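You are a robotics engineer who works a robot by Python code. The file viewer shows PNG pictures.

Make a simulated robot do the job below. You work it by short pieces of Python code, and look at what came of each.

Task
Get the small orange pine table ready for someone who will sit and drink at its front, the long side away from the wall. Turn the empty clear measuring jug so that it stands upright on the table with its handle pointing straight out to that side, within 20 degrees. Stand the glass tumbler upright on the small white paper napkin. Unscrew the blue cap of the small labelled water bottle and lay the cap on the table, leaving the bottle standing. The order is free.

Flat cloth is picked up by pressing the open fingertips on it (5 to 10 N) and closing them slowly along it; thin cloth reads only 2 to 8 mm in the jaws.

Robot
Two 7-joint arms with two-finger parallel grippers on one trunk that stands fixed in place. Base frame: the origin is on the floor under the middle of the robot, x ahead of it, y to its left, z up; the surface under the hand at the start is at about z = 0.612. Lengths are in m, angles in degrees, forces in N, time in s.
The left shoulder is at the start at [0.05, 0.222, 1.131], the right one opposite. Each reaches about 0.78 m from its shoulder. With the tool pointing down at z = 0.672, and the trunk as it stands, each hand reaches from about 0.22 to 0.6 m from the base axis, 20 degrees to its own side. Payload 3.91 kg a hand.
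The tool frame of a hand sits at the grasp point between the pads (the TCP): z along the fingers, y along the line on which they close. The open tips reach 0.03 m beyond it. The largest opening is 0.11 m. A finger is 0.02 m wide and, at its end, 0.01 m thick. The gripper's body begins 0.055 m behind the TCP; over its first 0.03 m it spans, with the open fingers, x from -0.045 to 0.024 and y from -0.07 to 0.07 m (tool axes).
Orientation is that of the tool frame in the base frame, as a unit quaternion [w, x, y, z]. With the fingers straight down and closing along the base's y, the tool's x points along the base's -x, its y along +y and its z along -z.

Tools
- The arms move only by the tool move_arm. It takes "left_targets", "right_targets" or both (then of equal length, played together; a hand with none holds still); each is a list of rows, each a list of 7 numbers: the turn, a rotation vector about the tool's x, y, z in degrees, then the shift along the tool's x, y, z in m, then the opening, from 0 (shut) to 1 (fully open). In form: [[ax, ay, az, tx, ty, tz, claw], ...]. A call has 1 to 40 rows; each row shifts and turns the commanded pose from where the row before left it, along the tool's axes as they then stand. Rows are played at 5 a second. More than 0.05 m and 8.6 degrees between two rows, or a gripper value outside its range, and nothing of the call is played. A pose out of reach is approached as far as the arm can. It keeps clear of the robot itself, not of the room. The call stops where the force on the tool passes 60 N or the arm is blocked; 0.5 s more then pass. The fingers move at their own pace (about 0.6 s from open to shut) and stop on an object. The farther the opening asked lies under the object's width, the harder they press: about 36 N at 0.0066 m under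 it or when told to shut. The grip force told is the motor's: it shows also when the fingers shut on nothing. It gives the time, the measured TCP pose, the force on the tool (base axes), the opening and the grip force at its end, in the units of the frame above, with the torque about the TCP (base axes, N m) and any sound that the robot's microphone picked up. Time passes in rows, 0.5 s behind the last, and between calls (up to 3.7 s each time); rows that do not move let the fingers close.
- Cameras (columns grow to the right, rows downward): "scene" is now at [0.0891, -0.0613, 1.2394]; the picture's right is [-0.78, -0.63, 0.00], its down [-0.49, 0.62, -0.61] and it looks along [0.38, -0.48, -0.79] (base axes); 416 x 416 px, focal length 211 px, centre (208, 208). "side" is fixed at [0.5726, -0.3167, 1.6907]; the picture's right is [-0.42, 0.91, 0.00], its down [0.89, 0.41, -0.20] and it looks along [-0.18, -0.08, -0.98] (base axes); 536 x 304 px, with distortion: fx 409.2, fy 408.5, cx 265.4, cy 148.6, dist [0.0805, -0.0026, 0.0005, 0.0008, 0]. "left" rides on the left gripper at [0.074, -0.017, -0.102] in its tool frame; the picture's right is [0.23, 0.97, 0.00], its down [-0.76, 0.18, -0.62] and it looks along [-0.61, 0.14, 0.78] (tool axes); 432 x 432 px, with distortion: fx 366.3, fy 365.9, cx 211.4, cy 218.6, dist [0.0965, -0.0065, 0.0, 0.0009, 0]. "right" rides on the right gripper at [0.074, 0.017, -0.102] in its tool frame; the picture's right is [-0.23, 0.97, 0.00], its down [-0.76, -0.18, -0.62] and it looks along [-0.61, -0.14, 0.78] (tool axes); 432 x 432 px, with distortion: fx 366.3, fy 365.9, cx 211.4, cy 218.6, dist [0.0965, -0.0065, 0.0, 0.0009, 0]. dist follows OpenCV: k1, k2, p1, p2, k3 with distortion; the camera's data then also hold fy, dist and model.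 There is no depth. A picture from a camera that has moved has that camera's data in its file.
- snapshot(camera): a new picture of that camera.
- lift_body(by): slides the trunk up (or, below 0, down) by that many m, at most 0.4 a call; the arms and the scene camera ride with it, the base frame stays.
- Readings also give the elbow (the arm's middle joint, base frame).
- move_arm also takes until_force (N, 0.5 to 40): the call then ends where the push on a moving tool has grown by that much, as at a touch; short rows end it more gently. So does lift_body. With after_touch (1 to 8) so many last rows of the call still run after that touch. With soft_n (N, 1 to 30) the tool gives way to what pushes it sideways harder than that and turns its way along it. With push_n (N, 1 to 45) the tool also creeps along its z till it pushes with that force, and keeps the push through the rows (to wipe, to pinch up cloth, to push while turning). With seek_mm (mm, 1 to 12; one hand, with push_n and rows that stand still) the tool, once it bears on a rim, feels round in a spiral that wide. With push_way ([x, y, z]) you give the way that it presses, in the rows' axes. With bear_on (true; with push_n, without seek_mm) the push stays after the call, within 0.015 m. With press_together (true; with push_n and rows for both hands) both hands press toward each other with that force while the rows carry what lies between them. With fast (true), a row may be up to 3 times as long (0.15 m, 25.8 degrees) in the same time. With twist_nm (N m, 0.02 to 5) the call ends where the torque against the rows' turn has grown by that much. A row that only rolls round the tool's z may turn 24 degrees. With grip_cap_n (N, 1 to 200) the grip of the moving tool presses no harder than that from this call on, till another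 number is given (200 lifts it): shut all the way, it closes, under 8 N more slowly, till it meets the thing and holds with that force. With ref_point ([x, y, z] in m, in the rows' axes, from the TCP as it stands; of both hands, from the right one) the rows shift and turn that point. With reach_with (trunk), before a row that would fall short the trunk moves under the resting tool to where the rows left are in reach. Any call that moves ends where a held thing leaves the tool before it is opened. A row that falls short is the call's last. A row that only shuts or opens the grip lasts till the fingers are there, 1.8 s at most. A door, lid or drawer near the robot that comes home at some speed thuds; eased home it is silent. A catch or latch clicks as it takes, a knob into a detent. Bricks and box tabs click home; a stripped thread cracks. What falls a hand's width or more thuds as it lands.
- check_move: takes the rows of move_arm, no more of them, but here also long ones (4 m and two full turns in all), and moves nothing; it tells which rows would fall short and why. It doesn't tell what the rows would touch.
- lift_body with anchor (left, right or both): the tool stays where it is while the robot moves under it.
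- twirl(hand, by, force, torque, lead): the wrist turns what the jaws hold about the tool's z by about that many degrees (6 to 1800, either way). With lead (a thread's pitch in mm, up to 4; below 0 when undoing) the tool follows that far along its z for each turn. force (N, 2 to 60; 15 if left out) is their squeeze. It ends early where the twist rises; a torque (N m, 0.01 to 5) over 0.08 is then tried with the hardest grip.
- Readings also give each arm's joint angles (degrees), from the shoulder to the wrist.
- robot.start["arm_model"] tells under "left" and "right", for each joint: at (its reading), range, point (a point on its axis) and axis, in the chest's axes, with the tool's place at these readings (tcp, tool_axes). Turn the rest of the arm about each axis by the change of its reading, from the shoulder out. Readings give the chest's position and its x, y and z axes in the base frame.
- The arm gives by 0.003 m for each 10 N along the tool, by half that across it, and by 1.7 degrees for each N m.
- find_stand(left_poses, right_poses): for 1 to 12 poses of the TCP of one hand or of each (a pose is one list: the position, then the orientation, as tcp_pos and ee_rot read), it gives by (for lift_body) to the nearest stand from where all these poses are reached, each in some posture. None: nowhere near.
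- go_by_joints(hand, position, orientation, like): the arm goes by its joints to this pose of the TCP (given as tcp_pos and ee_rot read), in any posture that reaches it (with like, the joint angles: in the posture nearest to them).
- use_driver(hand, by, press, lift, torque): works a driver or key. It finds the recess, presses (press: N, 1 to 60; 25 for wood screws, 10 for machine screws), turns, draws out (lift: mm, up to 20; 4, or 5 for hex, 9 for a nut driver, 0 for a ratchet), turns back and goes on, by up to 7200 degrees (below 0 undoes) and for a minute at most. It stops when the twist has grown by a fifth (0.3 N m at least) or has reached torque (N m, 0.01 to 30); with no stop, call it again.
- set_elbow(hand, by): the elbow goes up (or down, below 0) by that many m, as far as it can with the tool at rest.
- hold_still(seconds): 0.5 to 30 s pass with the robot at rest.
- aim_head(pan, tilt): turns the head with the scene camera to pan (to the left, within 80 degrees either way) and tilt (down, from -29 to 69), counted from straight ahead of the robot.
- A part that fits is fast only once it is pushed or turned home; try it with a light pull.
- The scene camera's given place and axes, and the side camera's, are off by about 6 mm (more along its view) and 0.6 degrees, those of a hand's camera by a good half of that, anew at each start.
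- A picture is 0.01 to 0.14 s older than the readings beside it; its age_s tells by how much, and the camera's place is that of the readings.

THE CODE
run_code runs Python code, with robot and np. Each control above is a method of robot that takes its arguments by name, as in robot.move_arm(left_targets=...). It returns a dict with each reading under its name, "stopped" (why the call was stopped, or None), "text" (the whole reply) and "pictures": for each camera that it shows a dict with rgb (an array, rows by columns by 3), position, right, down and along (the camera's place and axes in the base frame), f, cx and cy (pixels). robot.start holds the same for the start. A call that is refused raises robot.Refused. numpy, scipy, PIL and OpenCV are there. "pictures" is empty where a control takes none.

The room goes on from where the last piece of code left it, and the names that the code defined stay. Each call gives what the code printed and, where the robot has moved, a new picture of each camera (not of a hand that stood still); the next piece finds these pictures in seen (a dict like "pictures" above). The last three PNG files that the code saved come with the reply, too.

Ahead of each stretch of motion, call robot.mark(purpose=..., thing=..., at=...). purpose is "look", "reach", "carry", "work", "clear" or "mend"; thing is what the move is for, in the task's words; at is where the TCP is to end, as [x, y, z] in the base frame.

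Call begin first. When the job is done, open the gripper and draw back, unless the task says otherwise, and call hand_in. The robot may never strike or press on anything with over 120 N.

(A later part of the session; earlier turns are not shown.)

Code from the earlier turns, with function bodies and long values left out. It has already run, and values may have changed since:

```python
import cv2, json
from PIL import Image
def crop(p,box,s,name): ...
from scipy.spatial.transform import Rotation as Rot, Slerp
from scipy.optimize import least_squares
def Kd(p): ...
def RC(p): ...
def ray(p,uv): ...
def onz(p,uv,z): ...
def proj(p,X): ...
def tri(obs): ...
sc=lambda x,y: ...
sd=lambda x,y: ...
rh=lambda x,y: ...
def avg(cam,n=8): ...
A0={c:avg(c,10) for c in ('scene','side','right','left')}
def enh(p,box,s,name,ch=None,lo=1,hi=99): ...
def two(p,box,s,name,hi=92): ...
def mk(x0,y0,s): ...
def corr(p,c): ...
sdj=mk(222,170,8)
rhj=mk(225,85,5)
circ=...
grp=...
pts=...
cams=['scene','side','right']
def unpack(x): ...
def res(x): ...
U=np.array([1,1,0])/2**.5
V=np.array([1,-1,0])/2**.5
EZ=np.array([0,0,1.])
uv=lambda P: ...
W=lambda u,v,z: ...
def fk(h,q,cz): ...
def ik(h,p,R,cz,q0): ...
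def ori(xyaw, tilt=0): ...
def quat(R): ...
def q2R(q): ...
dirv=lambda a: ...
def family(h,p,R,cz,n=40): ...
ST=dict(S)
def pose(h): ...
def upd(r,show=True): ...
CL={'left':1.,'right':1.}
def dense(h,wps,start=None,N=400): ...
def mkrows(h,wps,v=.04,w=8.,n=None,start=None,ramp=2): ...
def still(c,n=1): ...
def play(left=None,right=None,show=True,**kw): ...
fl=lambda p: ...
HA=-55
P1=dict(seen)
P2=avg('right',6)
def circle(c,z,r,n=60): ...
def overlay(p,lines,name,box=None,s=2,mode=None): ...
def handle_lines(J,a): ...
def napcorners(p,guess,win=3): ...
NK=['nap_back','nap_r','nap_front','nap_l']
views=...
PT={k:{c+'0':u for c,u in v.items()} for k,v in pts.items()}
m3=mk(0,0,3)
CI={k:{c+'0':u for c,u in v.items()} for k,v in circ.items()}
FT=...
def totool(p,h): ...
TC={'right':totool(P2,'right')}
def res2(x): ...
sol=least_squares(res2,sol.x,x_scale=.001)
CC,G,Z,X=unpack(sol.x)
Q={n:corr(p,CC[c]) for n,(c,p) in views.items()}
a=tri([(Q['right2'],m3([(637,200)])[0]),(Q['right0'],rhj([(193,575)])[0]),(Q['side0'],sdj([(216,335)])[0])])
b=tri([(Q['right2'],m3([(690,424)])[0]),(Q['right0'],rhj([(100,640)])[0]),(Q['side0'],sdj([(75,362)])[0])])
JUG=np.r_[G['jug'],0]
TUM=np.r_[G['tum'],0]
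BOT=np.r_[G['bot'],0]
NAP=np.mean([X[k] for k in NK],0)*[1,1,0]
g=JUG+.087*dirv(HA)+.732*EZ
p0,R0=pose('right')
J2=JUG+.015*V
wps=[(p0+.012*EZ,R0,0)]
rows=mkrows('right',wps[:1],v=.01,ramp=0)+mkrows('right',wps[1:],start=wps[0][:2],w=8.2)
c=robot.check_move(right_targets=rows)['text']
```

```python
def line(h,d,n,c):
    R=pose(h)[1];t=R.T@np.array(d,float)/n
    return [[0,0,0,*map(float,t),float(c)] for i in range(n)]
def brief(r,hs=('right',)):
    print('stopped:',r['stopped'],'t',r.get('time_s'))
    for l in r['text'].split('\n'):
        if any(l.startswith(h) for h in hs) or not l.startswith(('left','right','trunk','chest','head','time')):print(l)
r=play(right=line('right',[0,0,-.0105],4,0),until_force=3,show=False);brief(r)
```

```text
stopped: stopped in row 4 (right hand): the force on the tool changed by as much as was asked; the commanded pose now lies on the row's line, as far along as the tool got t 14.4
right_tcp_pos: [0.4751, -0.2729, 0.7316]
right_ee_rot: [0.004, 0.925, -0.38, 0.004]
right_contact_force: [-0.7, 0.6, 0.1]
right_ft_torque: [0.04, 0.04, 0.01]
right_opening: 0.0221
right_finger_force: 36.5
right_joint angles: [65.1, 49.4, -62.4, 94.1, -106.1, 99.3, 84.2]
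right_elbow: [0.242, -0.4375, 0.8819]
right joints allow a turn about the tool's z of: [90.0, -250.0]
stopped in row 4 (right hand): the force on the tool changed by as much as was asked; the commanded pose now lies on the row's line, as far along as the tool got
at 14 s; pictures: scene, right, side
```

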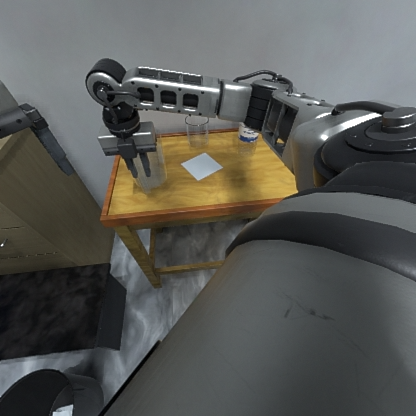

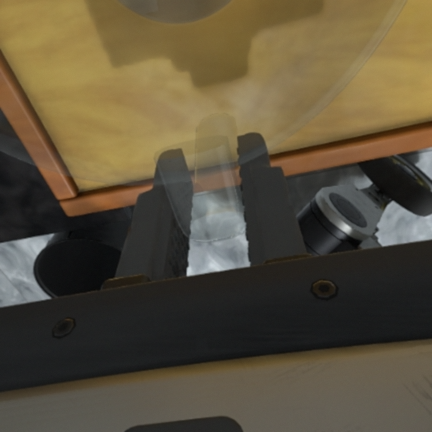

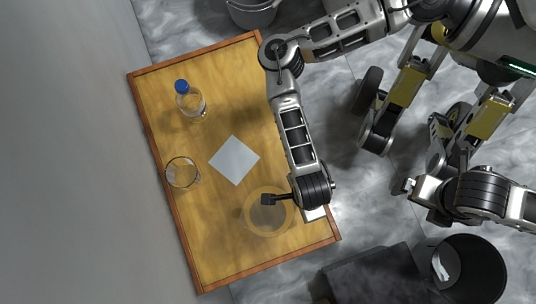

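```python
p0,R0=pose('right')
up=p0+.072*EZ
robot.mark(purpose='clear',thing='measuring jug',at=fl(up))
CL['right']=.5
rows=still(.35)+still(.5)+mkrows('right',[(up,R0,.6)],v=.03,ramp=1)
r=play(right=rows,show=False);brief(r)
RT=ori(-42,40);gT=TUM+.676*EZ;preT=gT-.085*RT[:,2]
rows=mkrows('right',[(W(.05,.58,.815),ori(-44,15),.8),(W(-.018,.665,.785),ori(-42,31),1),(preT,RT,1)])
c=robot.check_move(right_targets=rows)['text'];print(len(rows),c)
if c.startswith('every') and not r['stopped']:
    robot.mark(purpose='reach',thing='glass tumbler',at=fl(gT))
    r=play(right=rows,show=False);brief(r)
    P3=avg('right',4)
    overlay(corr(P3,CC['right']),[circle(TUM,*Z['tum_rim']),circle(TUM,*Z['tum_base']),[X[k] for k in NK]],'a.png',(0,0,432,300),3,'raw')
```

```text
stopped: None t 16.7
right_tcp_pos: [0.475, -0.2694, 0.8036]
right_ee_rot: [0.005, 0.924, -0.381, 0.004]
right_contact_force: [0.1, -0.5, 0.2]
right_ft_torque: [0.0, -0.02, 0.01]
right_opening: 0.0666
right_finger_force: 0.1
right_joint angles: [77.0, 50.0, -65.4, 94.3, -98.1, 105.3, 86.1]
right_elbow: [0.2522, -0.4388, 0.9213]
right joints allow a turn about the tool's z of: [80.0, -250.0]
10 every row is in reach
stopped: None t 19.1
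right_tcp_pos: [0.4966, -0.5316, 0.7386]
right_ee_rot: [0.124, 0.879, -0.336, 0.317]
right_contact_force: [0.3, 0.1, 0.1]
right_ft_torque: [0.02, -0.01, -0.03]
right_opening: 0.1098
right_finger_force: 0.2
right_joint angles: [61.0, 77.1, -69.5, 93.5, -133.8, 64.2, 68.7]
right_elbow: [0.1259, -0.5097, 0.9232]
right joints allow a turn about the tool's z of: [100.0, -240.0]
at 19 s; pictures: scene, right, side, a.png
```

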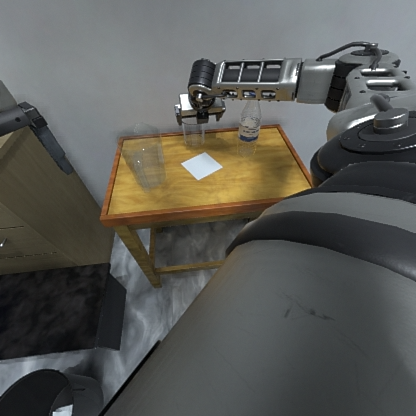

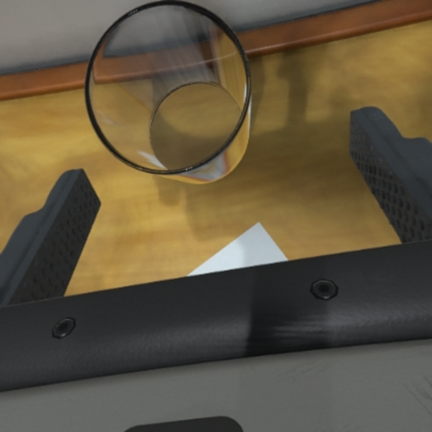

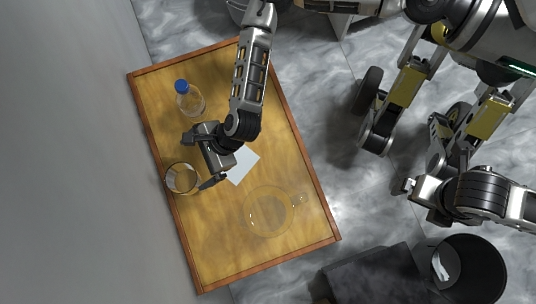

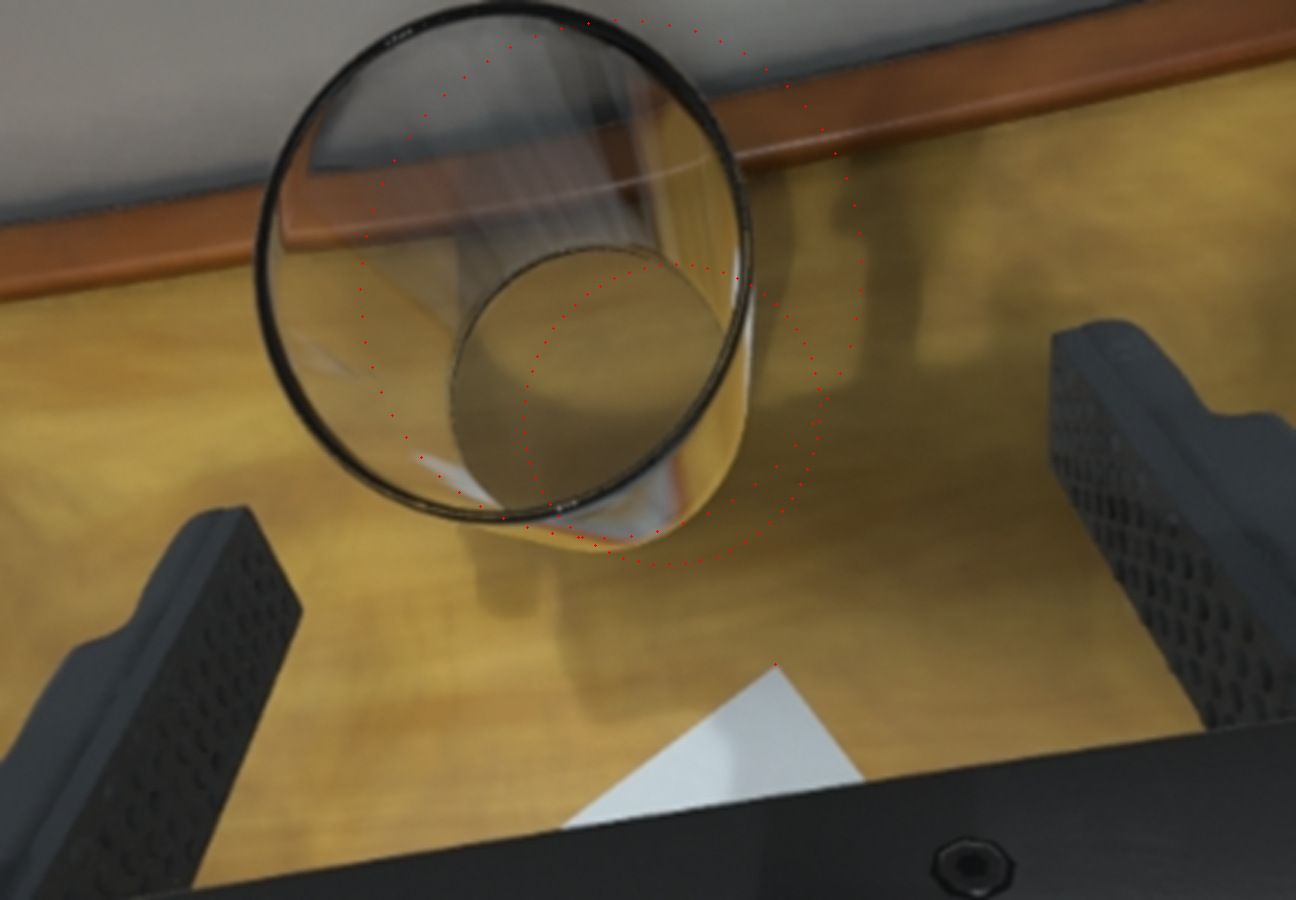

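```python
S3=avg('side',6)
a=np.hstack([cv2.resize(p['rgb'][20:304,115:355],None,fx=3,fy=3,interpolation=cv2.INTER_CUBIC) for p in (A0['side'],S3)])
Image.fromarray(a).save('a.png')
def fitc(p,us,z):
    P=np.array([onz(p,u,z)[:2] for u in us])
    s=least_squares(lambda x:np.linalg.norm(P-x[:2],axis=1)-x[2],[*P.mean(0),.03]);return s.x,np.abs(s.fun).max()
Q3=corr(P3,CC['right'])
print(fitc(Q3,m3([(262,270),(290,150),(400,38),(510,8),(650,62),(735,175),(742,300),(680,435),(565,507),(450,512),(340,452),(280,370)]),.7021),TUM)
two(S3,(222,170,322,245),7,'b.png',92)
print(np.array(rows).round(3))
```

```text
(array([ 0.5523, -0.5581,  0.0385]), np.float64(0.000757582884356664)) [ 0.5372 -0.5658  0.    ]
[[ 0.049  1.508 -0.08   0.004  0.011 -0.003  0.621]
 [ 0.101  3.109 -0.165  0.009  0.023 -0.004  0.664]
 [ 0.158  4.885 -0.26   0.018  0.033 -0.002  0.732]
 [ 0.169  5.107 -0.287  0.023  0.03   0.003  0.803]
 [ 0.256  5.226 -0.603  0.025  0.026  0.012  0.868]
 [ 0.247  5.042 -0.582  0.022  0.023  0.02   0.931]
 [ 0.269  5.573 -0.633  0.019  0.021  0.025  1.   ]
 [ 0.     4.755  0.     0.015  0.009  0.033  1.   ]
 [ 0.     2.788  0.     0.007 -0.     0.024  1.   ]
 [ 0.     1.365  0.     0.003 -0.001  0.012  1.   ]]
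at 19 s; pictures: a.png, b.png
```

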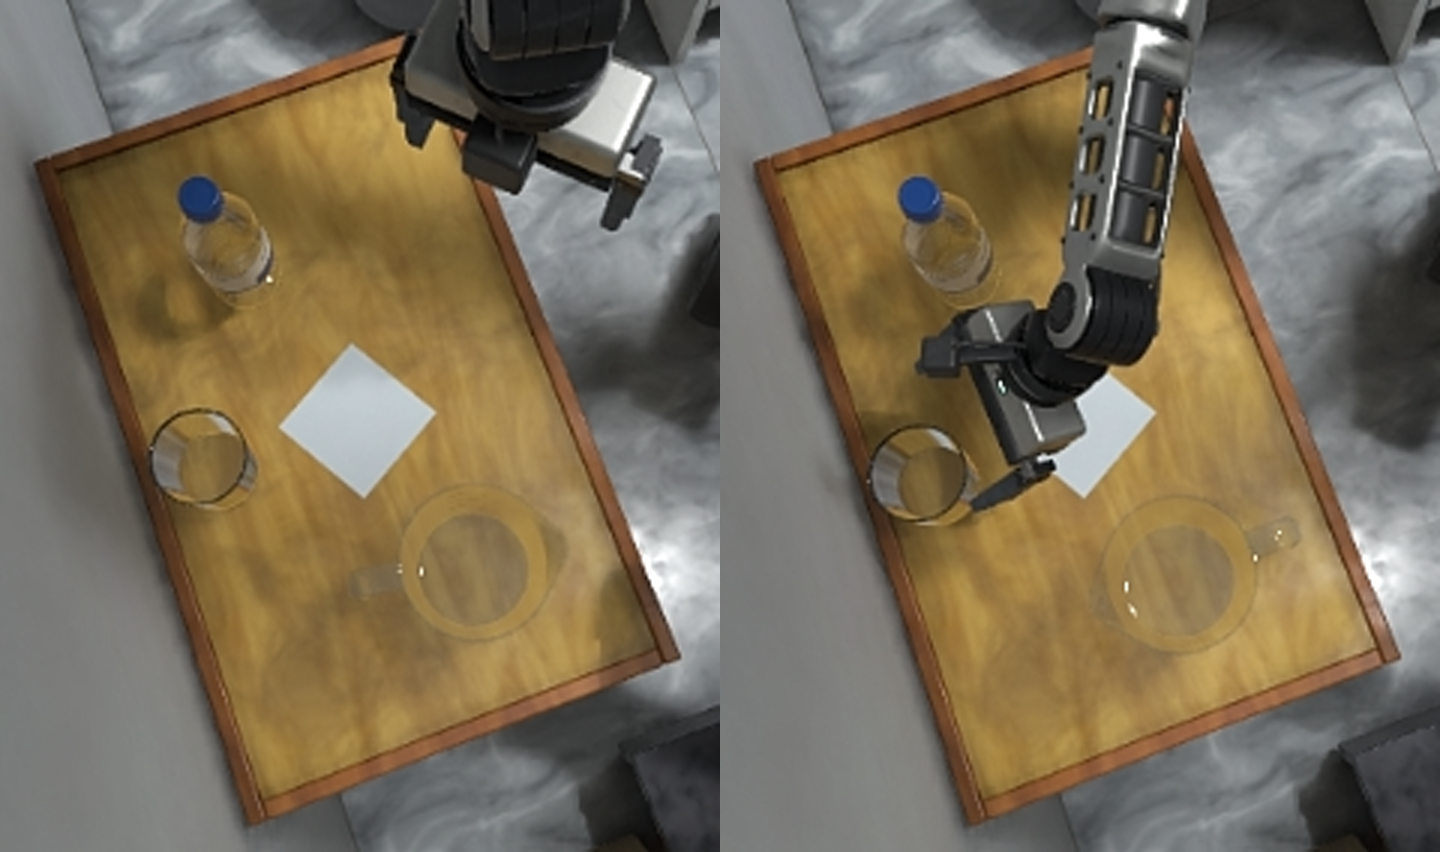

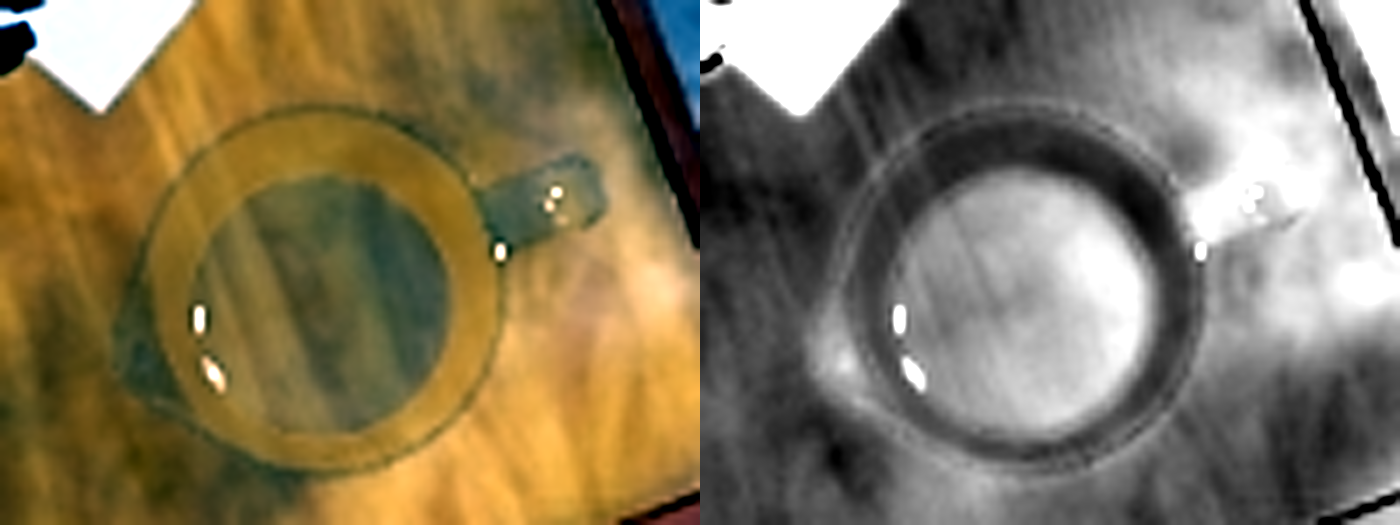

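```python
TUM=np.array([.5523,-.5581,0]);gT=TUM+.676*EZ
robot.mark(purpose='reach',thing='glass tumbler',at=fl(gT))
rows=mkrows('right',[(gT-.062*RT[:,2],RT,1),(gT,RT,1)],v=.025)
r=play(right=rows,show=False);brief(r)
P4=robot.snapshot(camera='right')['pictures']['right']
overlay(corr(P4,CC['right']),[circle(TUM,*Z['tum_rim']),circle(TUM,*Z['tum_base'])],'a.png',(0,0,432,300),3,'raw')
```

```text
stopped: None t 20.6
right_tcp_pos: [0.5523, -0.5587, 0.6779]
right_ee_rot: [0.122, 0.876, -0.341, 0.318]
right_contact_force: [-0.2, -0.2, 0.0]
right_ft_torque: [0.01, 0.02, 0.02]
right_opening: 0.1098
right_finger_force: 0.1
right_joint angles: [61.1, 64.1, -73.6, 70.0, -134.3, 53.0, 63.6]
right_elbow: [0.1803, -0.4814, 0.894]
right joints allow a turn about the tool's z of: [140.0, -250.0]
at 21 s; pictures: scene, right, side, a.png
```

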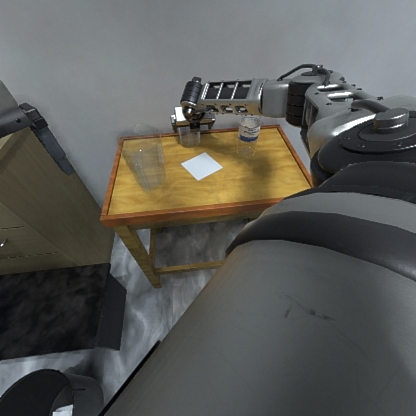

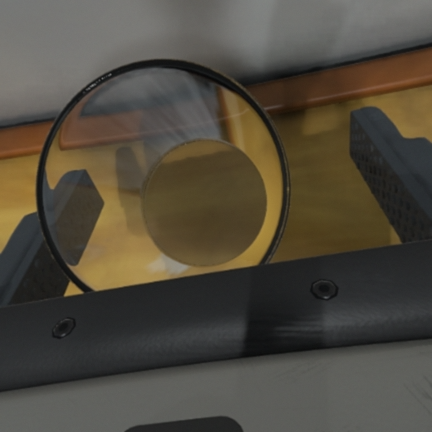

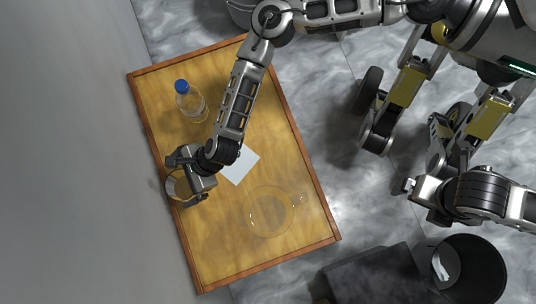

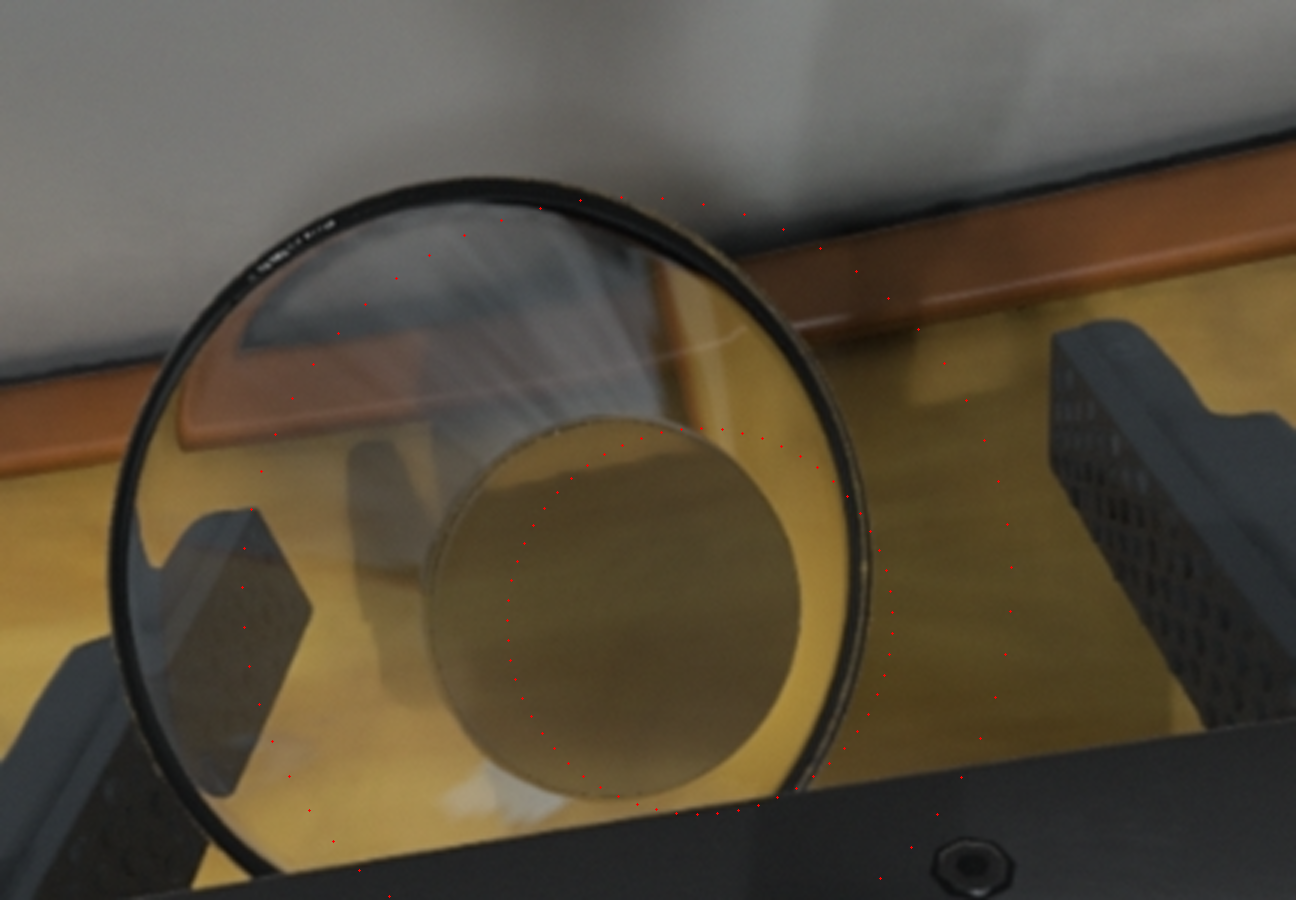

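```python
from scipy.ndimage import map_coordinates, gaussian_filter
def fitrim(p,c0,z=.7021,r=.0385,rng_=.025):
    g=gaussian_filter(p['rgb'].astype(float).mean(2),1.0);H,Wd=g.shape
    def cost(c):
        vals=[]
        for rr in(r,r-.002,r+.002):
            u=proj(p,circle(c,z,rr,90));vals.append(map_coordinates(g,[u[:,1],u[:,0]],order=1,mode='nearest'))
        return np.mean(vals[0]-np.minimum(vals[1],vals[2]))
    gs=np.arange(-rng_,rng_,.001);best=min(((cost((c0[0]+a,c0[1]+b)),c0[0]+a,c0[1]+b) for a in gs for b in gs))
    from scipy.optimize import minimize
    s=minimize(lambda x:cost(x/1000),np.array(best[1:])*1000,method='Nelder-Mead',options={'initial_simplex':np.array(best[1:])*1000+np.array([[0,0],[.5,0],[0,.5]])});return s.x/1000,s.fun
r=robot.snapshot(camera='right');P5=r['pictures']['right']
print(fitc(corr(P4,CC['right']),m3([(120,580),(160,395),(270,262),(480,190),(690,250),(820,400),(860,580),(800,780),(250,855),(150,730)]),.7021))
for p in(P3,P4,seen['right'],P5):print(fitrim(corr(p,CC['right']),TUM))
for p in(A0['side'],P1['side'],S3,seen['side']):print(fitrim(corr(p,CC['side']),TUM))
Image.fromarray(P5['rgb']).save('a.png')
```

```text
(array([ 0.5644, -0.5513,  0.0386]), np.float64(0.0005828087939186086))
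(array([ 0.5522, -0.5583]), np.float64(-33.49201555247678))
(array([ 0.5645, -0.5509]), np.float64(-25.207502040224913))
(array([ 0.5645, -0.5509]), np.float64(-25.213194364797765))
(array([ 0.5645, -0.5509]), np.float64(-25.0013575205216))
(array([ 0.5663, -0.551 ]), np.float64(1.135159182377208))
(array([ 0.5762, -0.5406]), np.float64(1.0719649416349177))
(array([ 0.5255, -0.573 ]), np.float64(1.0414375078365072))
(array([ 0.5349, -0.5448]), np.float64(1.5655432631036736))
at 21 s; pictures: a.png
```

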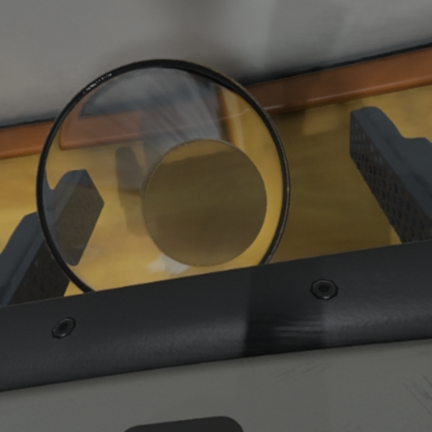

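```python
TUM=np.array([.5645,-.551,0]);gT=TUM+.6775*EZ
robot.mark(purpose='reach',thing='glass tumbler',at=fl(gT))
rows=line('right',gT-pose('right')[0],2,1);rows[1][6]=.93
r=play(right=rows+still(0),grip_cap_n=20,show=False);brief(r)
P6=robot.snapshot(camera='right')['pictures']['right']
c,_=fitrim(corr(P6,CC['right']),TUM);print(c,_,pose('right')[0])
```

```text
stopped: None t 22.6
right_tcp_pos: [0.564, -0.5512, 0.6778]
right_ee_rot: [0.122, 0.875, -0.34, 0.321]
right_contact_force: [-0.1, 0.1, 0.0]
right_ft_torque: [0.0, -0.02, 0.0]
right_opening: 0.0781
right_finger_force: 17.5
right_joint angles: [61.6, 61.7, -73.5, 68.0, -135.4, 53.4, 63.9]
right_elbow: [0.1922, -0.4756, 0.8914]
right joints allow a turn about the tool's z of: [130.0, -250.0]
[ 0.5634 -0.5514] -19.87512539818608 [ 0.564  -0.5512  0.6778]
at 23 s; pictures: scene, right, side
```

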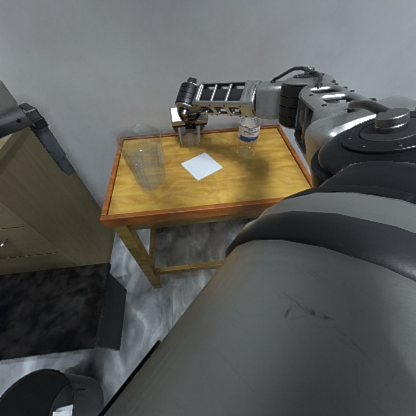

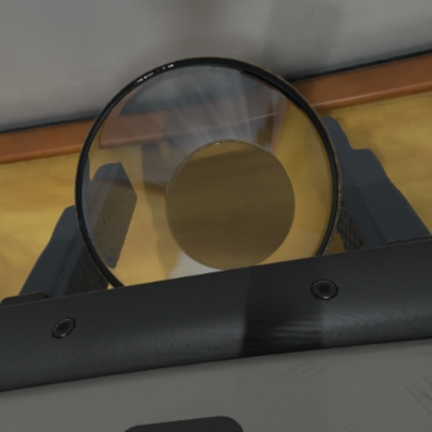

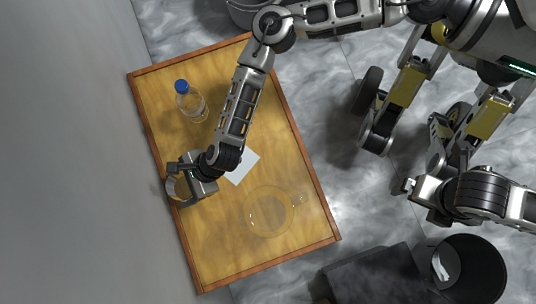

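```python
p0,R0=pose('right');zT=p0[2]
off=np.r_[p0[:2]-c,0]
tN=NAP+off+(zT+.0005)*EZ
rows=mkrows('right',[(p0+.02*EZ-.003*U-.003*V,R0,0),(W(-.018,.72,zT+.035),R0,0),(tN+.02*EZ+.004*V,R0,0),(tN+.008*EZ,R0,0)],v=.025)
cc=robot.check_move(right_targets=rows)['text'];print(len(rows),cc)
if cc.startswith('every'):
    robot.mark(purpose='carry',thing='glass tumbler',at=fl(tN))
    r=play(right=rows,show=False);brief(r)
    P7=robot.snapshot(camera='right')['pictures']['right'];dz=pose('right')[0][2]-zT
    c,_=fitrim(corr(P7,CC['right']),NAP,.7021+dz,rng_=.01);print(c,_,NAP)
    overlay(corr(P7,CC['right']),[circle(c,.7021+dz,.0385),circle(c,.615+dz,.034),[X[k] for k in NK]],'a.png',(0,0,432,300),3,'raw')
```

```text
9 every row is in reach
stopped: None t 24.8
right_tcp_pos: [0.4456, -0.4743, 0.6862]
right_ee_rot: [0.122, 0.875, -0.34, 0.321]
right_contact_force: [-0.4, -0.8, -2.6]
right_ft_torque: [0.01, 0.01, 0.01]
right_opening: 0.078
right_finger_force: 17.6
right_joint angles: [53.2, 80.3, -74.4, 109.5, -145.5, 65.6, 88.7]
right_elbow: [0.1081, -0.5127, 0.9237]
right joints allow a turn about the tool's z of: [80.0, -260.0]
[ 0.4471 -0.4746] -32.04977273140033 [ 0.4461 -0.4736  0.    ]
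at 25 s; pictures: scene, right, side, a.png
```

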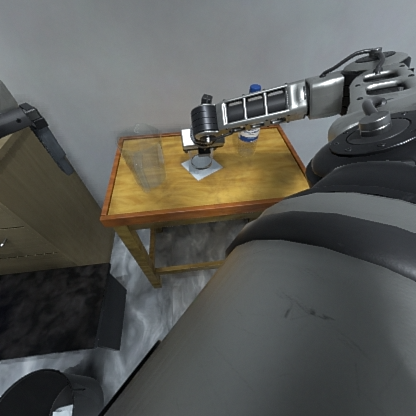

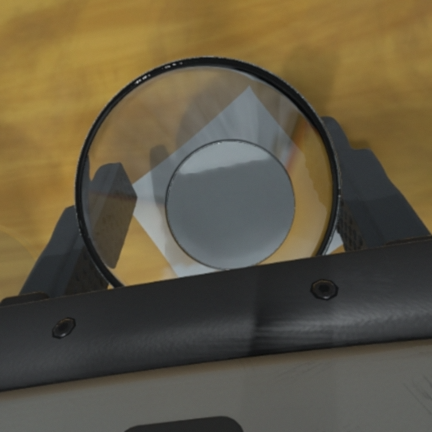

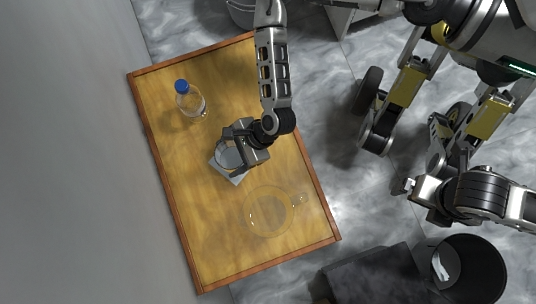

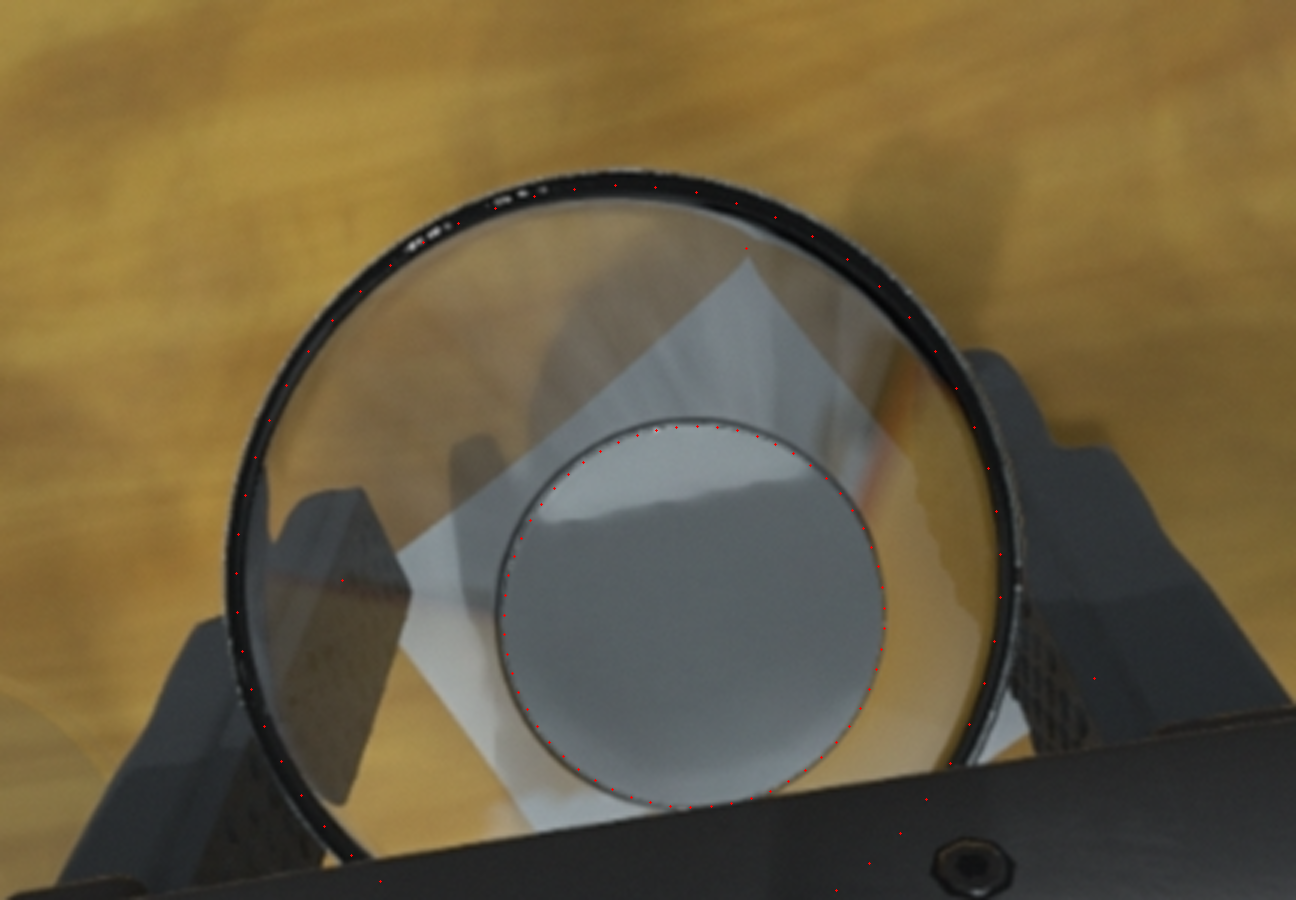

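```python
r=play(right=line('right',[-.0005,.0005,-.0105],4,0),until_force=3,show=False);brief(r)
```

```text
stopped: stopped in row 4 (right hand): the force on the tool changed by as much as was asked; the commanded pose now lies on the row's line, as far along as the tool got t 26.4
right_tcp_pos: [0.4457, -0.4728, 0.6778]
right_ee_rot: [0.122, 0.875, -0.34, 0.321]
right_contact_force: [0.3, 0.2, -3.1]
right_ft_torque: [0.02, 0.01, 0.04]
right_opening: 0.078
right_finger_force: 17.9
right_joint angles: [52.3, 79.5, -74.8, 108.6, -146.6, 64.8, 89.6]
right_elbow: [0.1099, -0.5108, 0.917]
right joints allow a turn about the tool's z of: [80.0, -260.0]
stopped in row 4 (right hand): the force on the tool changed by as much as was asked; the commanded pose now lies on the row's line, as far along as the tool got
at 26 s; pictures: scene, right, side
```

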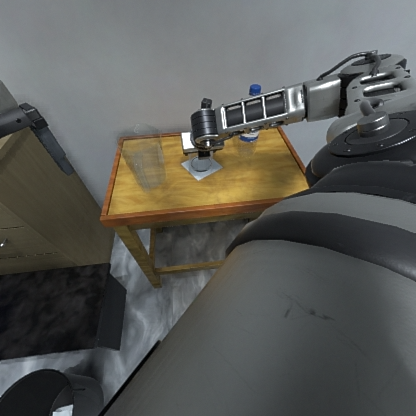

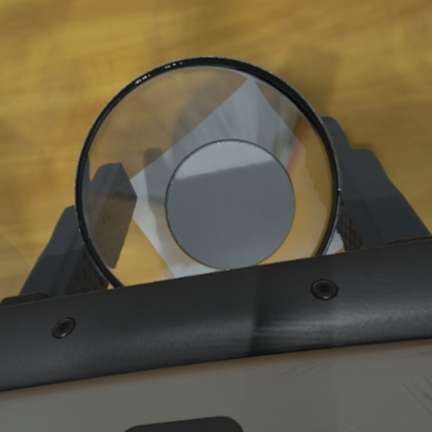

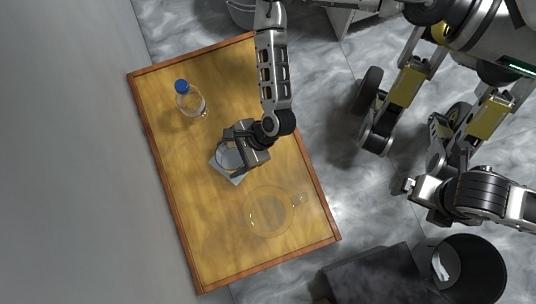

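```python
def rollout(h,rows,start=None):
    p,R=start or pose(h);out=[]
    for r_ in rows:
        p=p+R@np.array(r_[3:6]);R=R@Rot.from_rotvec(r_[:3],degrees=True).as_matrix();out.append((p,R,r_[6]))
    return out
def handpts(h,op):
    w=op*.055;s=1 if h=='right' else -1;L=[]
    def box(x,y,z,st=.008):
        g=[np.linspace(a,b,max(2,int(abs(b-a)/st)+1)) for a,b in(x,y,z)];L.append(np.array(np.meshgrid(*g)).reshape(3,-1).T)
    for k in(-1,1):
        box((-.01,.01),(k*w,k*(w+.01)),(0,.03));box((-.012,.012),(k*w,k*(w+.017)),(-.055,.005))
    box((-.045,.024),(-.07,.07),(-.11,-.055));box((-.045,.045),(-.045,.045),(-.24,-.11));box((.058,.115),(s*0,s*.04),(-.145,-.09))
    return np.vstack(L)
def clear(h,p,R,op,cyl):
    P=p+handpts(h,op)@R.T;o=[]
    for c,rad,top in cyl:
        dr=np.linalg.norm(P[:,:2]-np.array(c)[:2],axis=1)-rad;dz=P[:,2]-top
        o.append(np.where((dr<0)&(dz<0),np.maximum(dr,dz),np.hypot(np.maximum(dr,0),np.maximum(dz,0))).min())
    return np.round(o,3)
JN=J2.copy()
CY=[(NAP,.04,.703),(JN,.061,.757),(BOT,.033,.77),(BOT,.02,.825)]
p0,R0=pose('right');CL['right']=1
for yaw in(-5,5):
    RB=ori(yaw,75);gB=BOT-.004*dirv(yaw)+.705*EZ;preB=gB-.085*RB[:,2]
    wps=[(p0-.05*R0[:,2]+.008*EZ,R0,1),(W(-.06,.585,.765),ori(-25,45),1),(W(-.16,.57,.765),ori(yaw-5,58),1),(W(-.235,.60,.745),ori(yaw,70),1),(preB,RB,1)]
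    rowsA=mkrows('right',wps)
    rowsB=mkrows('right',[(gB,RB),(gB+.04*EZ,RB),(W(-.10,.53,.76),ori(35,75)),(W(.08,.40,.74),ori(60,75))],start=(preB,RB))
    print(yaw,len(rowsA),len(rowsB),robot.check_move(right_targets=rowsA+rowsB)['text'])
    q=np.array(ST['right_joint angles'])
    for p,R,o in rollout('right',rowsA+rowsB):
        q,e=ik('right',p,R,.961,q);print(uv(p).round(3),p[2].round(3),q.round(),round(e,1),fk('right',q,.961)[2][3].round(2),clear('right',p,R,o,CY))
```

```text
-5 12 17 every row is in reach
[-0.018  0.642] 0.688 [  53.   80.  -74.  111. -146.   66.   90.] 0.0 [ 0.11 -0.51  0.92] [0.013 0.026 0.066 0.079]
[-0.017  0.628] 0.708 [  54.   82.  -73.  116. -144.   70.   90.] 0.0 [ 0.1  -0.51  0.93] [0.012 0.024 0.074 0.087]
[-0.028  0.611] 0.736 [  55.   89.  -72.  123. -143.   69.   88.] 0.0 [ 0.08 -0.52  0.95] [0.019 0.034 0.072 0.085]
[-0.043  0.598] 0.757 [  55.   97.  -73.  129. -142.   61.   83.] 0.0 [ 0.04 -0.52  0.98] [0.034 0.052 0.066 0.079]
[-0.062  0.583] 0.765 [  55.  106.  -76.  133. -145.   50.   80.] 0.0 [ 0.   -0.51  1.  ] [0.048 0.073 0.061 0.074]
[-0.095  0.572] 0.765 [  58.  116.  -86.  135. -158.   35.   83.] 0.0 [-0.05 -0.5   1.02] [0.061 0.109 0.049 0.062]
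[-0.133  0.568] 0.765 [  68.  125.  -99.  132. -164.   20.   77.] 0.0 [-0.09 -0.48  1.02] [0.078 0.148 0.039 0.052]
[-0.17   0.572] 0.764 [  76.  131. -107.  126. -164.    5.   67.] 0.0 [-0.13 -0.46  1.  ] [0.098 0.185 0.036 0.049]
[-0.206  0.583] 0.757 [  82.  133. -114.  117. -164.   -8.   62.] 0.0 [-0.14 -0.45  0.98] [0.114 0.218 0.044 0.057]
[-0.236  0.601] 0.744 [  89.  132. -120.  105. -164.  -20.   57.] 0.0 [-0.14 -0.45  0.95] [0.128 0.246 0.054 0.067]
[-0.237  0.622] 0.733 [  97.  130. -125.   99. -163.  -23.   55.] 0.0 [-0.12 -0.46  0.93] [0.119 0.246 0.049 0.062]
[-0.235  0.633] 0.727 [ 101.  128. -128.   96. -163.  -24.   54.] 0.0 [-0.12 -0.47  0.92] [0.112 0.244 0.044 0.057]
[-0.227  0.642] 0.722 [ 104.  127. -130.   95. -163.  -23.   53.] 0.0 [-0.11 -0.47  0.91] [0.102 0.236 0.037 0.05 ]
[-0.212  0.66 ] 0.713 [ 109.  123. -134.   92. -162.  -22.   52.] 0.0 [-0.09 -0.48  0.9 ] [0.084 0.222 0.025 0.038]
[-0.188  0.689] 0.706 [ 117.  118. -141.   88. -160.  -20.   51.] 0.0 [-0.06 -0.49  0.89] [0.061 0.203 0.022 0.035]
[-0.182  0.696] 0.733 [ 111.  116. -134.   90. -160.  -17.   55.] 0.0 [-0.06 -0.5   0.9 ] [0.06  0.199 0.018 0.031]
[-0.18   0.691] 0.749 [ 103.  115. -127.   89. -164.  -24.   60.] 0.0 [-0.05 -0.5   0.92] [0.064 0.196 0.016 0.029]
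[-0.172  0.666] 0.754 [  95.  115. -123.   90. -164.  -32.   60.] 0.0 [-0.06 -0.5   0.94] [ 0.064  0.187 -0.009  0.004]
[-0.159  0.631] 0.757 [  88.  116. -119.   94. -164.  -37.   58.] 0.0 [-0.07 -0.5   0.96] [ 0.074  0.179 -0.028 -0.015]
[-0.143  0.596] 0.759 [  82.  117. -117.   99. -164.  -40.   55.] 0.0 [-0.07 -0.49  0.97] [0.09  0.176 0.004 0.017]
[-0.125  0.563] 0.76 [  77.  118. -115.  104. -164.  -43.   52.] 0.0 [-0.07 -0.49  0.98] [0.072 0.177 0.041 0.054]
[-0.102  0.533] 0.76 [  71.  117. -112.  108. -164.  -45.   49.] 0.0 [-0.06 -0.5   0.99] [0.06  0.162 0.073 0.086]
[-0.075  0.506] 0.759 [  68.  115. -110.  112. -164.  -44.   47.] 0.0 [-0.05 -0.5   1.  ] [0.059 0.133 0.099 0.112]
[-0.046  0.482] 0.757 [  65.  113. -108.  116. -164.  -42.   45.] 0.0 [-0.04 -0.5   1.  ] [0.073 0.109 0.118 0.131]
[-0.016  0.459] 0.754 [  63.  109. -106.  120. -164.  -38.   43.] 0.0 [-0.02 -0.51  0.99] [0.089 0.092 0.138 0.151]
[0.015 0.437] 0.75 [  62.  105. -104.  123. -164.  -35.   42.] 0.0 [-0.   -0.51  0.98] [0.099 0.084 0.157 0.17 ]
[0.047 0.418] 0.745 [  60.   99. -102.  124. -164.  -31.   41.] 0.0 [ 0.02 -0.52  0.97] [0.108 0.085 0.157 0.17 ]
[0.069 0.406] 0.742 [  56.   95.  -97.  124. -164.  -28.   41.] 0.0 [ 0.04 -0.52  0.96] [0.111 0.087 0.16  0.173]
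[0.08 0.4 ] 0.74 [  48.   93.  -89.  124. -164.  -26.   41.] 0.0 [ 0.06 -0.52  0.96] [0.114 0.09  0.163 0.176]
5 13 16 every row is in reach
[-0.018  0.642] 0.688 [  53.   80.  -74.  111. -146.   66.   90.] 0.0 [ 0.11 -0.51  0.92] [0.013 0.026 0.066 0.079]
[-0.017  0.627] 0.709 [  54.   82.  -73.  116. -144.   70.   90.] 0.0 [ 0.1  -0.51  0.93] [0.012 0.024 0.074 0.087]
[-0.029  0.61 ] 0.737 [  55.   89.  -72.  123. -143.   69.   87.] 0.0 [ 0.07 -0.52  0.95] [0.019 0.035 0.072 0.085]
[-0.045  0.596] 0.758 [  55.   98.  -73.  129. -142.   60.   83.] 0.0 [ 0.03 -0.52  0.98] [0.035 0.054 0.066 0.079]
[-0.063  0.583] 0.765 [  55.  107.  -76.  133. -145.   49.   79.] 0.0 [-0.   -0.51  1.  ] [0.049 0.074 0.061 0.074]
[-0.086  0.573] 0.765 [  56.  115.  -83.  134. -154.   34.   79.] 0.0 [-0.04 -0.5   1.02] [0.061 0.1   0.053 0.066]
[-0.114  0.569] 0.765 [  60.  122.  -92.  131. -161.   18.   77.] 0.0 [-0.07 -0.49  1.03] [0.075 0.132 0.042 0.055]
[-0.145  0.569] 0.765 [  64.  127.  -99.  126. -164.    2.   71.] 0.0 [-0.1  -0.47  1.03] [0.092 0.165 0.032 0.045]
[-0.179  0.574] 0.763 [  70.  129. -106.  118. -164.  -13.   64.] 0.0 [-0.12 -0.46  1.02] [0.111 0.199 0.028 0.041]
[-0.214  0.586] 0.753 [  77.  129. -113.  107. -164.  -25.   59.] 0.0 [-0.12 -0.46  0.99] [0.127 0.231 0.036 0.049]
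[-0.241  0.609] 0.741 [  84.  126. -120.   95. -163.  -36.   56.] 0.0 [-0.11 -0.47  0.97] [0.136 0.256 0.045 0.058]
[-0.245  0.632] 0.732 [  90.  121. -125.   87. -161.  -40.   55.] 0.0 [-0.09 -0.48  0.95] [0.13  0.259 0.044 0.057]
[-0.245  0.644] 0.727 [  93.  119. -128.   83. -159.  -42.   54.] 0.0 [-0.08 -0.49  0.94] [0.127 0.258 0.044 0.057]
[-0.236  0.652] 0.722 [  96.  117. -130.   83. -158.  -41.   53.] 0.0 [-0.07 -0.49  0.94] [0.115 0.249 0.037 0.05 ]
[-0.217  0.668] 0.713 [ 100.  114. -134.   81. -156.  -39.   51.] 0.0 [-0.05 -0.5   0.93] [0.093 0.231 0.025 0.038]
[-0.187  0.693] 0.705 [ 107.  108. -142.   78. -151.  -36.   49.] 0.0 [-0.02 -0.51  0.92] [0.063 0.205 0.022 0.035]
[-0.182  0.697] 0.738 [  99.  109. -130.   82. -157.  -33.   56.] 0.0 [-0.03 -0.51  0.93] [0.064 0.201 0.019 0.031]
[-0.177  0.681] 0.751 [  94.  110. -124.   82. -163.  -39.   61.] 0.0 [-0.03 -0.51  0.94] [0.068 0.196 0.005 0.018]
[-0.163  0.644] 0.756 [  86.  112. -119.   88. -164.  -43.   59.] 0.0 [-0.05 -0.5   0.96] [ 0.074  0.185 -0.027 -0.018]
[-0.148  0.608] 0.758 [  81.  115. -116.   95. -164.  -44.   56.] 0.0 [-0.06 -0.5   0.97] [ 0.086  0.179 -0.008  0.005]
[-0.13   0.573] 0.759 [  77.  117. -114.  101. -164.  -45.   53.] 0.0 [-0.07 -0.5   0.98] [0.074 0.178 0.031 0.044]
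[-0.108  0.539] 0.76 [  72.  117. -112.  107. -164.  -45.   50.] 0.0 [-0.07 -0.5   0.99] [0.062 0.168 0.066 0.079]
[-0.081  0.511] 0.76 [  69.  116. -110.  112. -164.  -44.   47.] 0.0 [-0.06 -0.5   1.  ] [0.059 0.139 0.095 0.108]
[-0.052  0.484] 0.758 [  66.  114. -109.  116. -164.  -42.   45.] 0.0 [-0.05 -0.5   1.  ] [0.071 0.114 0.117 0.13 ]
[-0.021  0.459] 0.755 [  64.  111. -107.  120. -164.  -38.   43.] 0.0 [-0.03 -0.51  0.99] [0.089 0.096 0.138 0.151]
[0.011 0.436] 0.751 [  63.  106. -105.  123. -164.  -35.   41.] 0.0 [-0.01 -0.51  0.99] [0.101 0.087 0.161 0.174]
[0.045 0.417] 0.746 [  61.  100. -103.  125. -164.  -30.   41.] 0.0 [ 0.02 -0.52  0.97] [0.11  0.088 0.16  0.173]
[0.068 0.405] 0.742 [  57.   95.  -98.  125. -164.  -28.   41.] 0.0 [ 0.04 -0.52  0.96] [0.112 0.088 0.161 0.174]
[0.08 0.4 ] 0.74 [  48.   93.  -89.  124. -164.  -26.   41.] 0.0 [ 0.06 -0.52  0.96] [0.114 0.09  0.163 0.176]
at 26 s; pictures: scene, side
```

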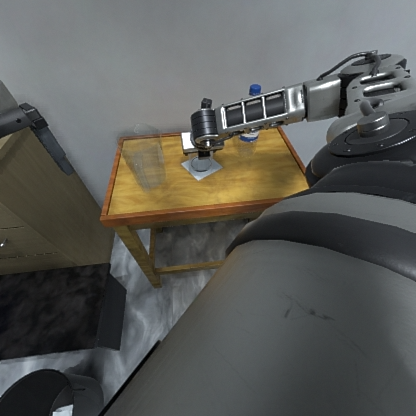

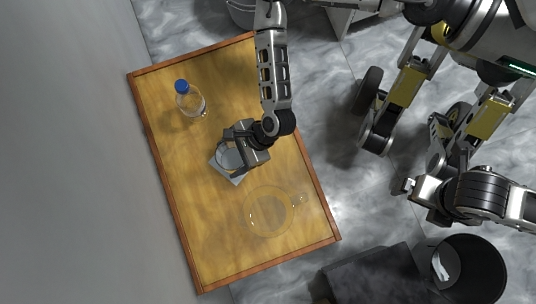

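```python
yaw=0;RB=ori(yaw,75);gB=BOT-.004*dirv(yaw)+.705*EZ;preB=gB-.085*RB[:,2]
p0,R0=pose('right')
back=p0-.06*R0[:,2]+.012*EZ
robot.mark(purpose='clear',thing='glass tumbler',at=fl(back))
r=play(right=still(1)+mkrows('right',[(back,R0,1)],v=.03,ramp=1),show=False);brief(r)
wps=[(W(-.06,.58,.765),ori(-24,45),1),(W(-.16,.562,.765),ori(yaw-3,58),1),(W(-.238,.60,.745),ori(yaw,70),1),(preB,RB,1)]
rows=mkrows('right',wps,v=.035,w=7)
cc=robot.check_move(right_targets=rows)['text'];print(len(rows),cc,np.min([clear('right',p,R,o,CY) for p,R,o in rollout('right',rows)],0))
if cc.startswith('every') and not r['stopped']:
    robot.mark(purpose='reach',thing='water bottle',at=fl(gB))
    r=play(right=rows,show=False);brief(r)
    P8=avg('right',4)
    overlay(corr(P8,CC['right']),[circle(BOT,*Z[k]) for k in('lab_top','lab_bot','bot_base')],'a.png',(0,0,432,300),3,'raw')
```

```text
stopped: None t 28.0
right_tcp_pos: [0.4158, -0.4467, 0.7369]
right_ee_rot: [0.122, 0.875, -0.34, 0.321]
right_contact_force: [-0.3, -0.1, -0.4]
right_ft_torque: [0.01, -0.03, -0.02]
right_opening: 0.11
right_finger_force: 0.0
right_joint angles: [55.3, 85.5, -70.7, 122.0, -141.6, 74.3, 89.7]
right_elbow: [0.0901, -0.5198, 0.9408]
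right joints allow a turn about the tool's z of: [80.0, -260.0]
13 every row is in reach [0.024 0.031 0.038 0.051]
stopped: None t 31.1
right_tcp_pos: [0.2827, -0.6204, 0.727]
right_ee_rot: [-0.002, 0.794, 0.002, 0.608]
right_contact_force: [0.2, 0.5, 0.5]
right_ft_torque: [-0.02, -0.01, -0.04]
right_opening: 0.11
right_finger_force: 0.1
right_joint angles: [77.1, 116.2, -123.3, 89.8, -134.2, -40.1, 35.8]
right_elbow: [-0.0642, -0.4958, 0.9758]
right joints allow a turn about the tool's z of: [150.0, -220.0]
at 31 s; pictures: scene, right, side, a.png
```

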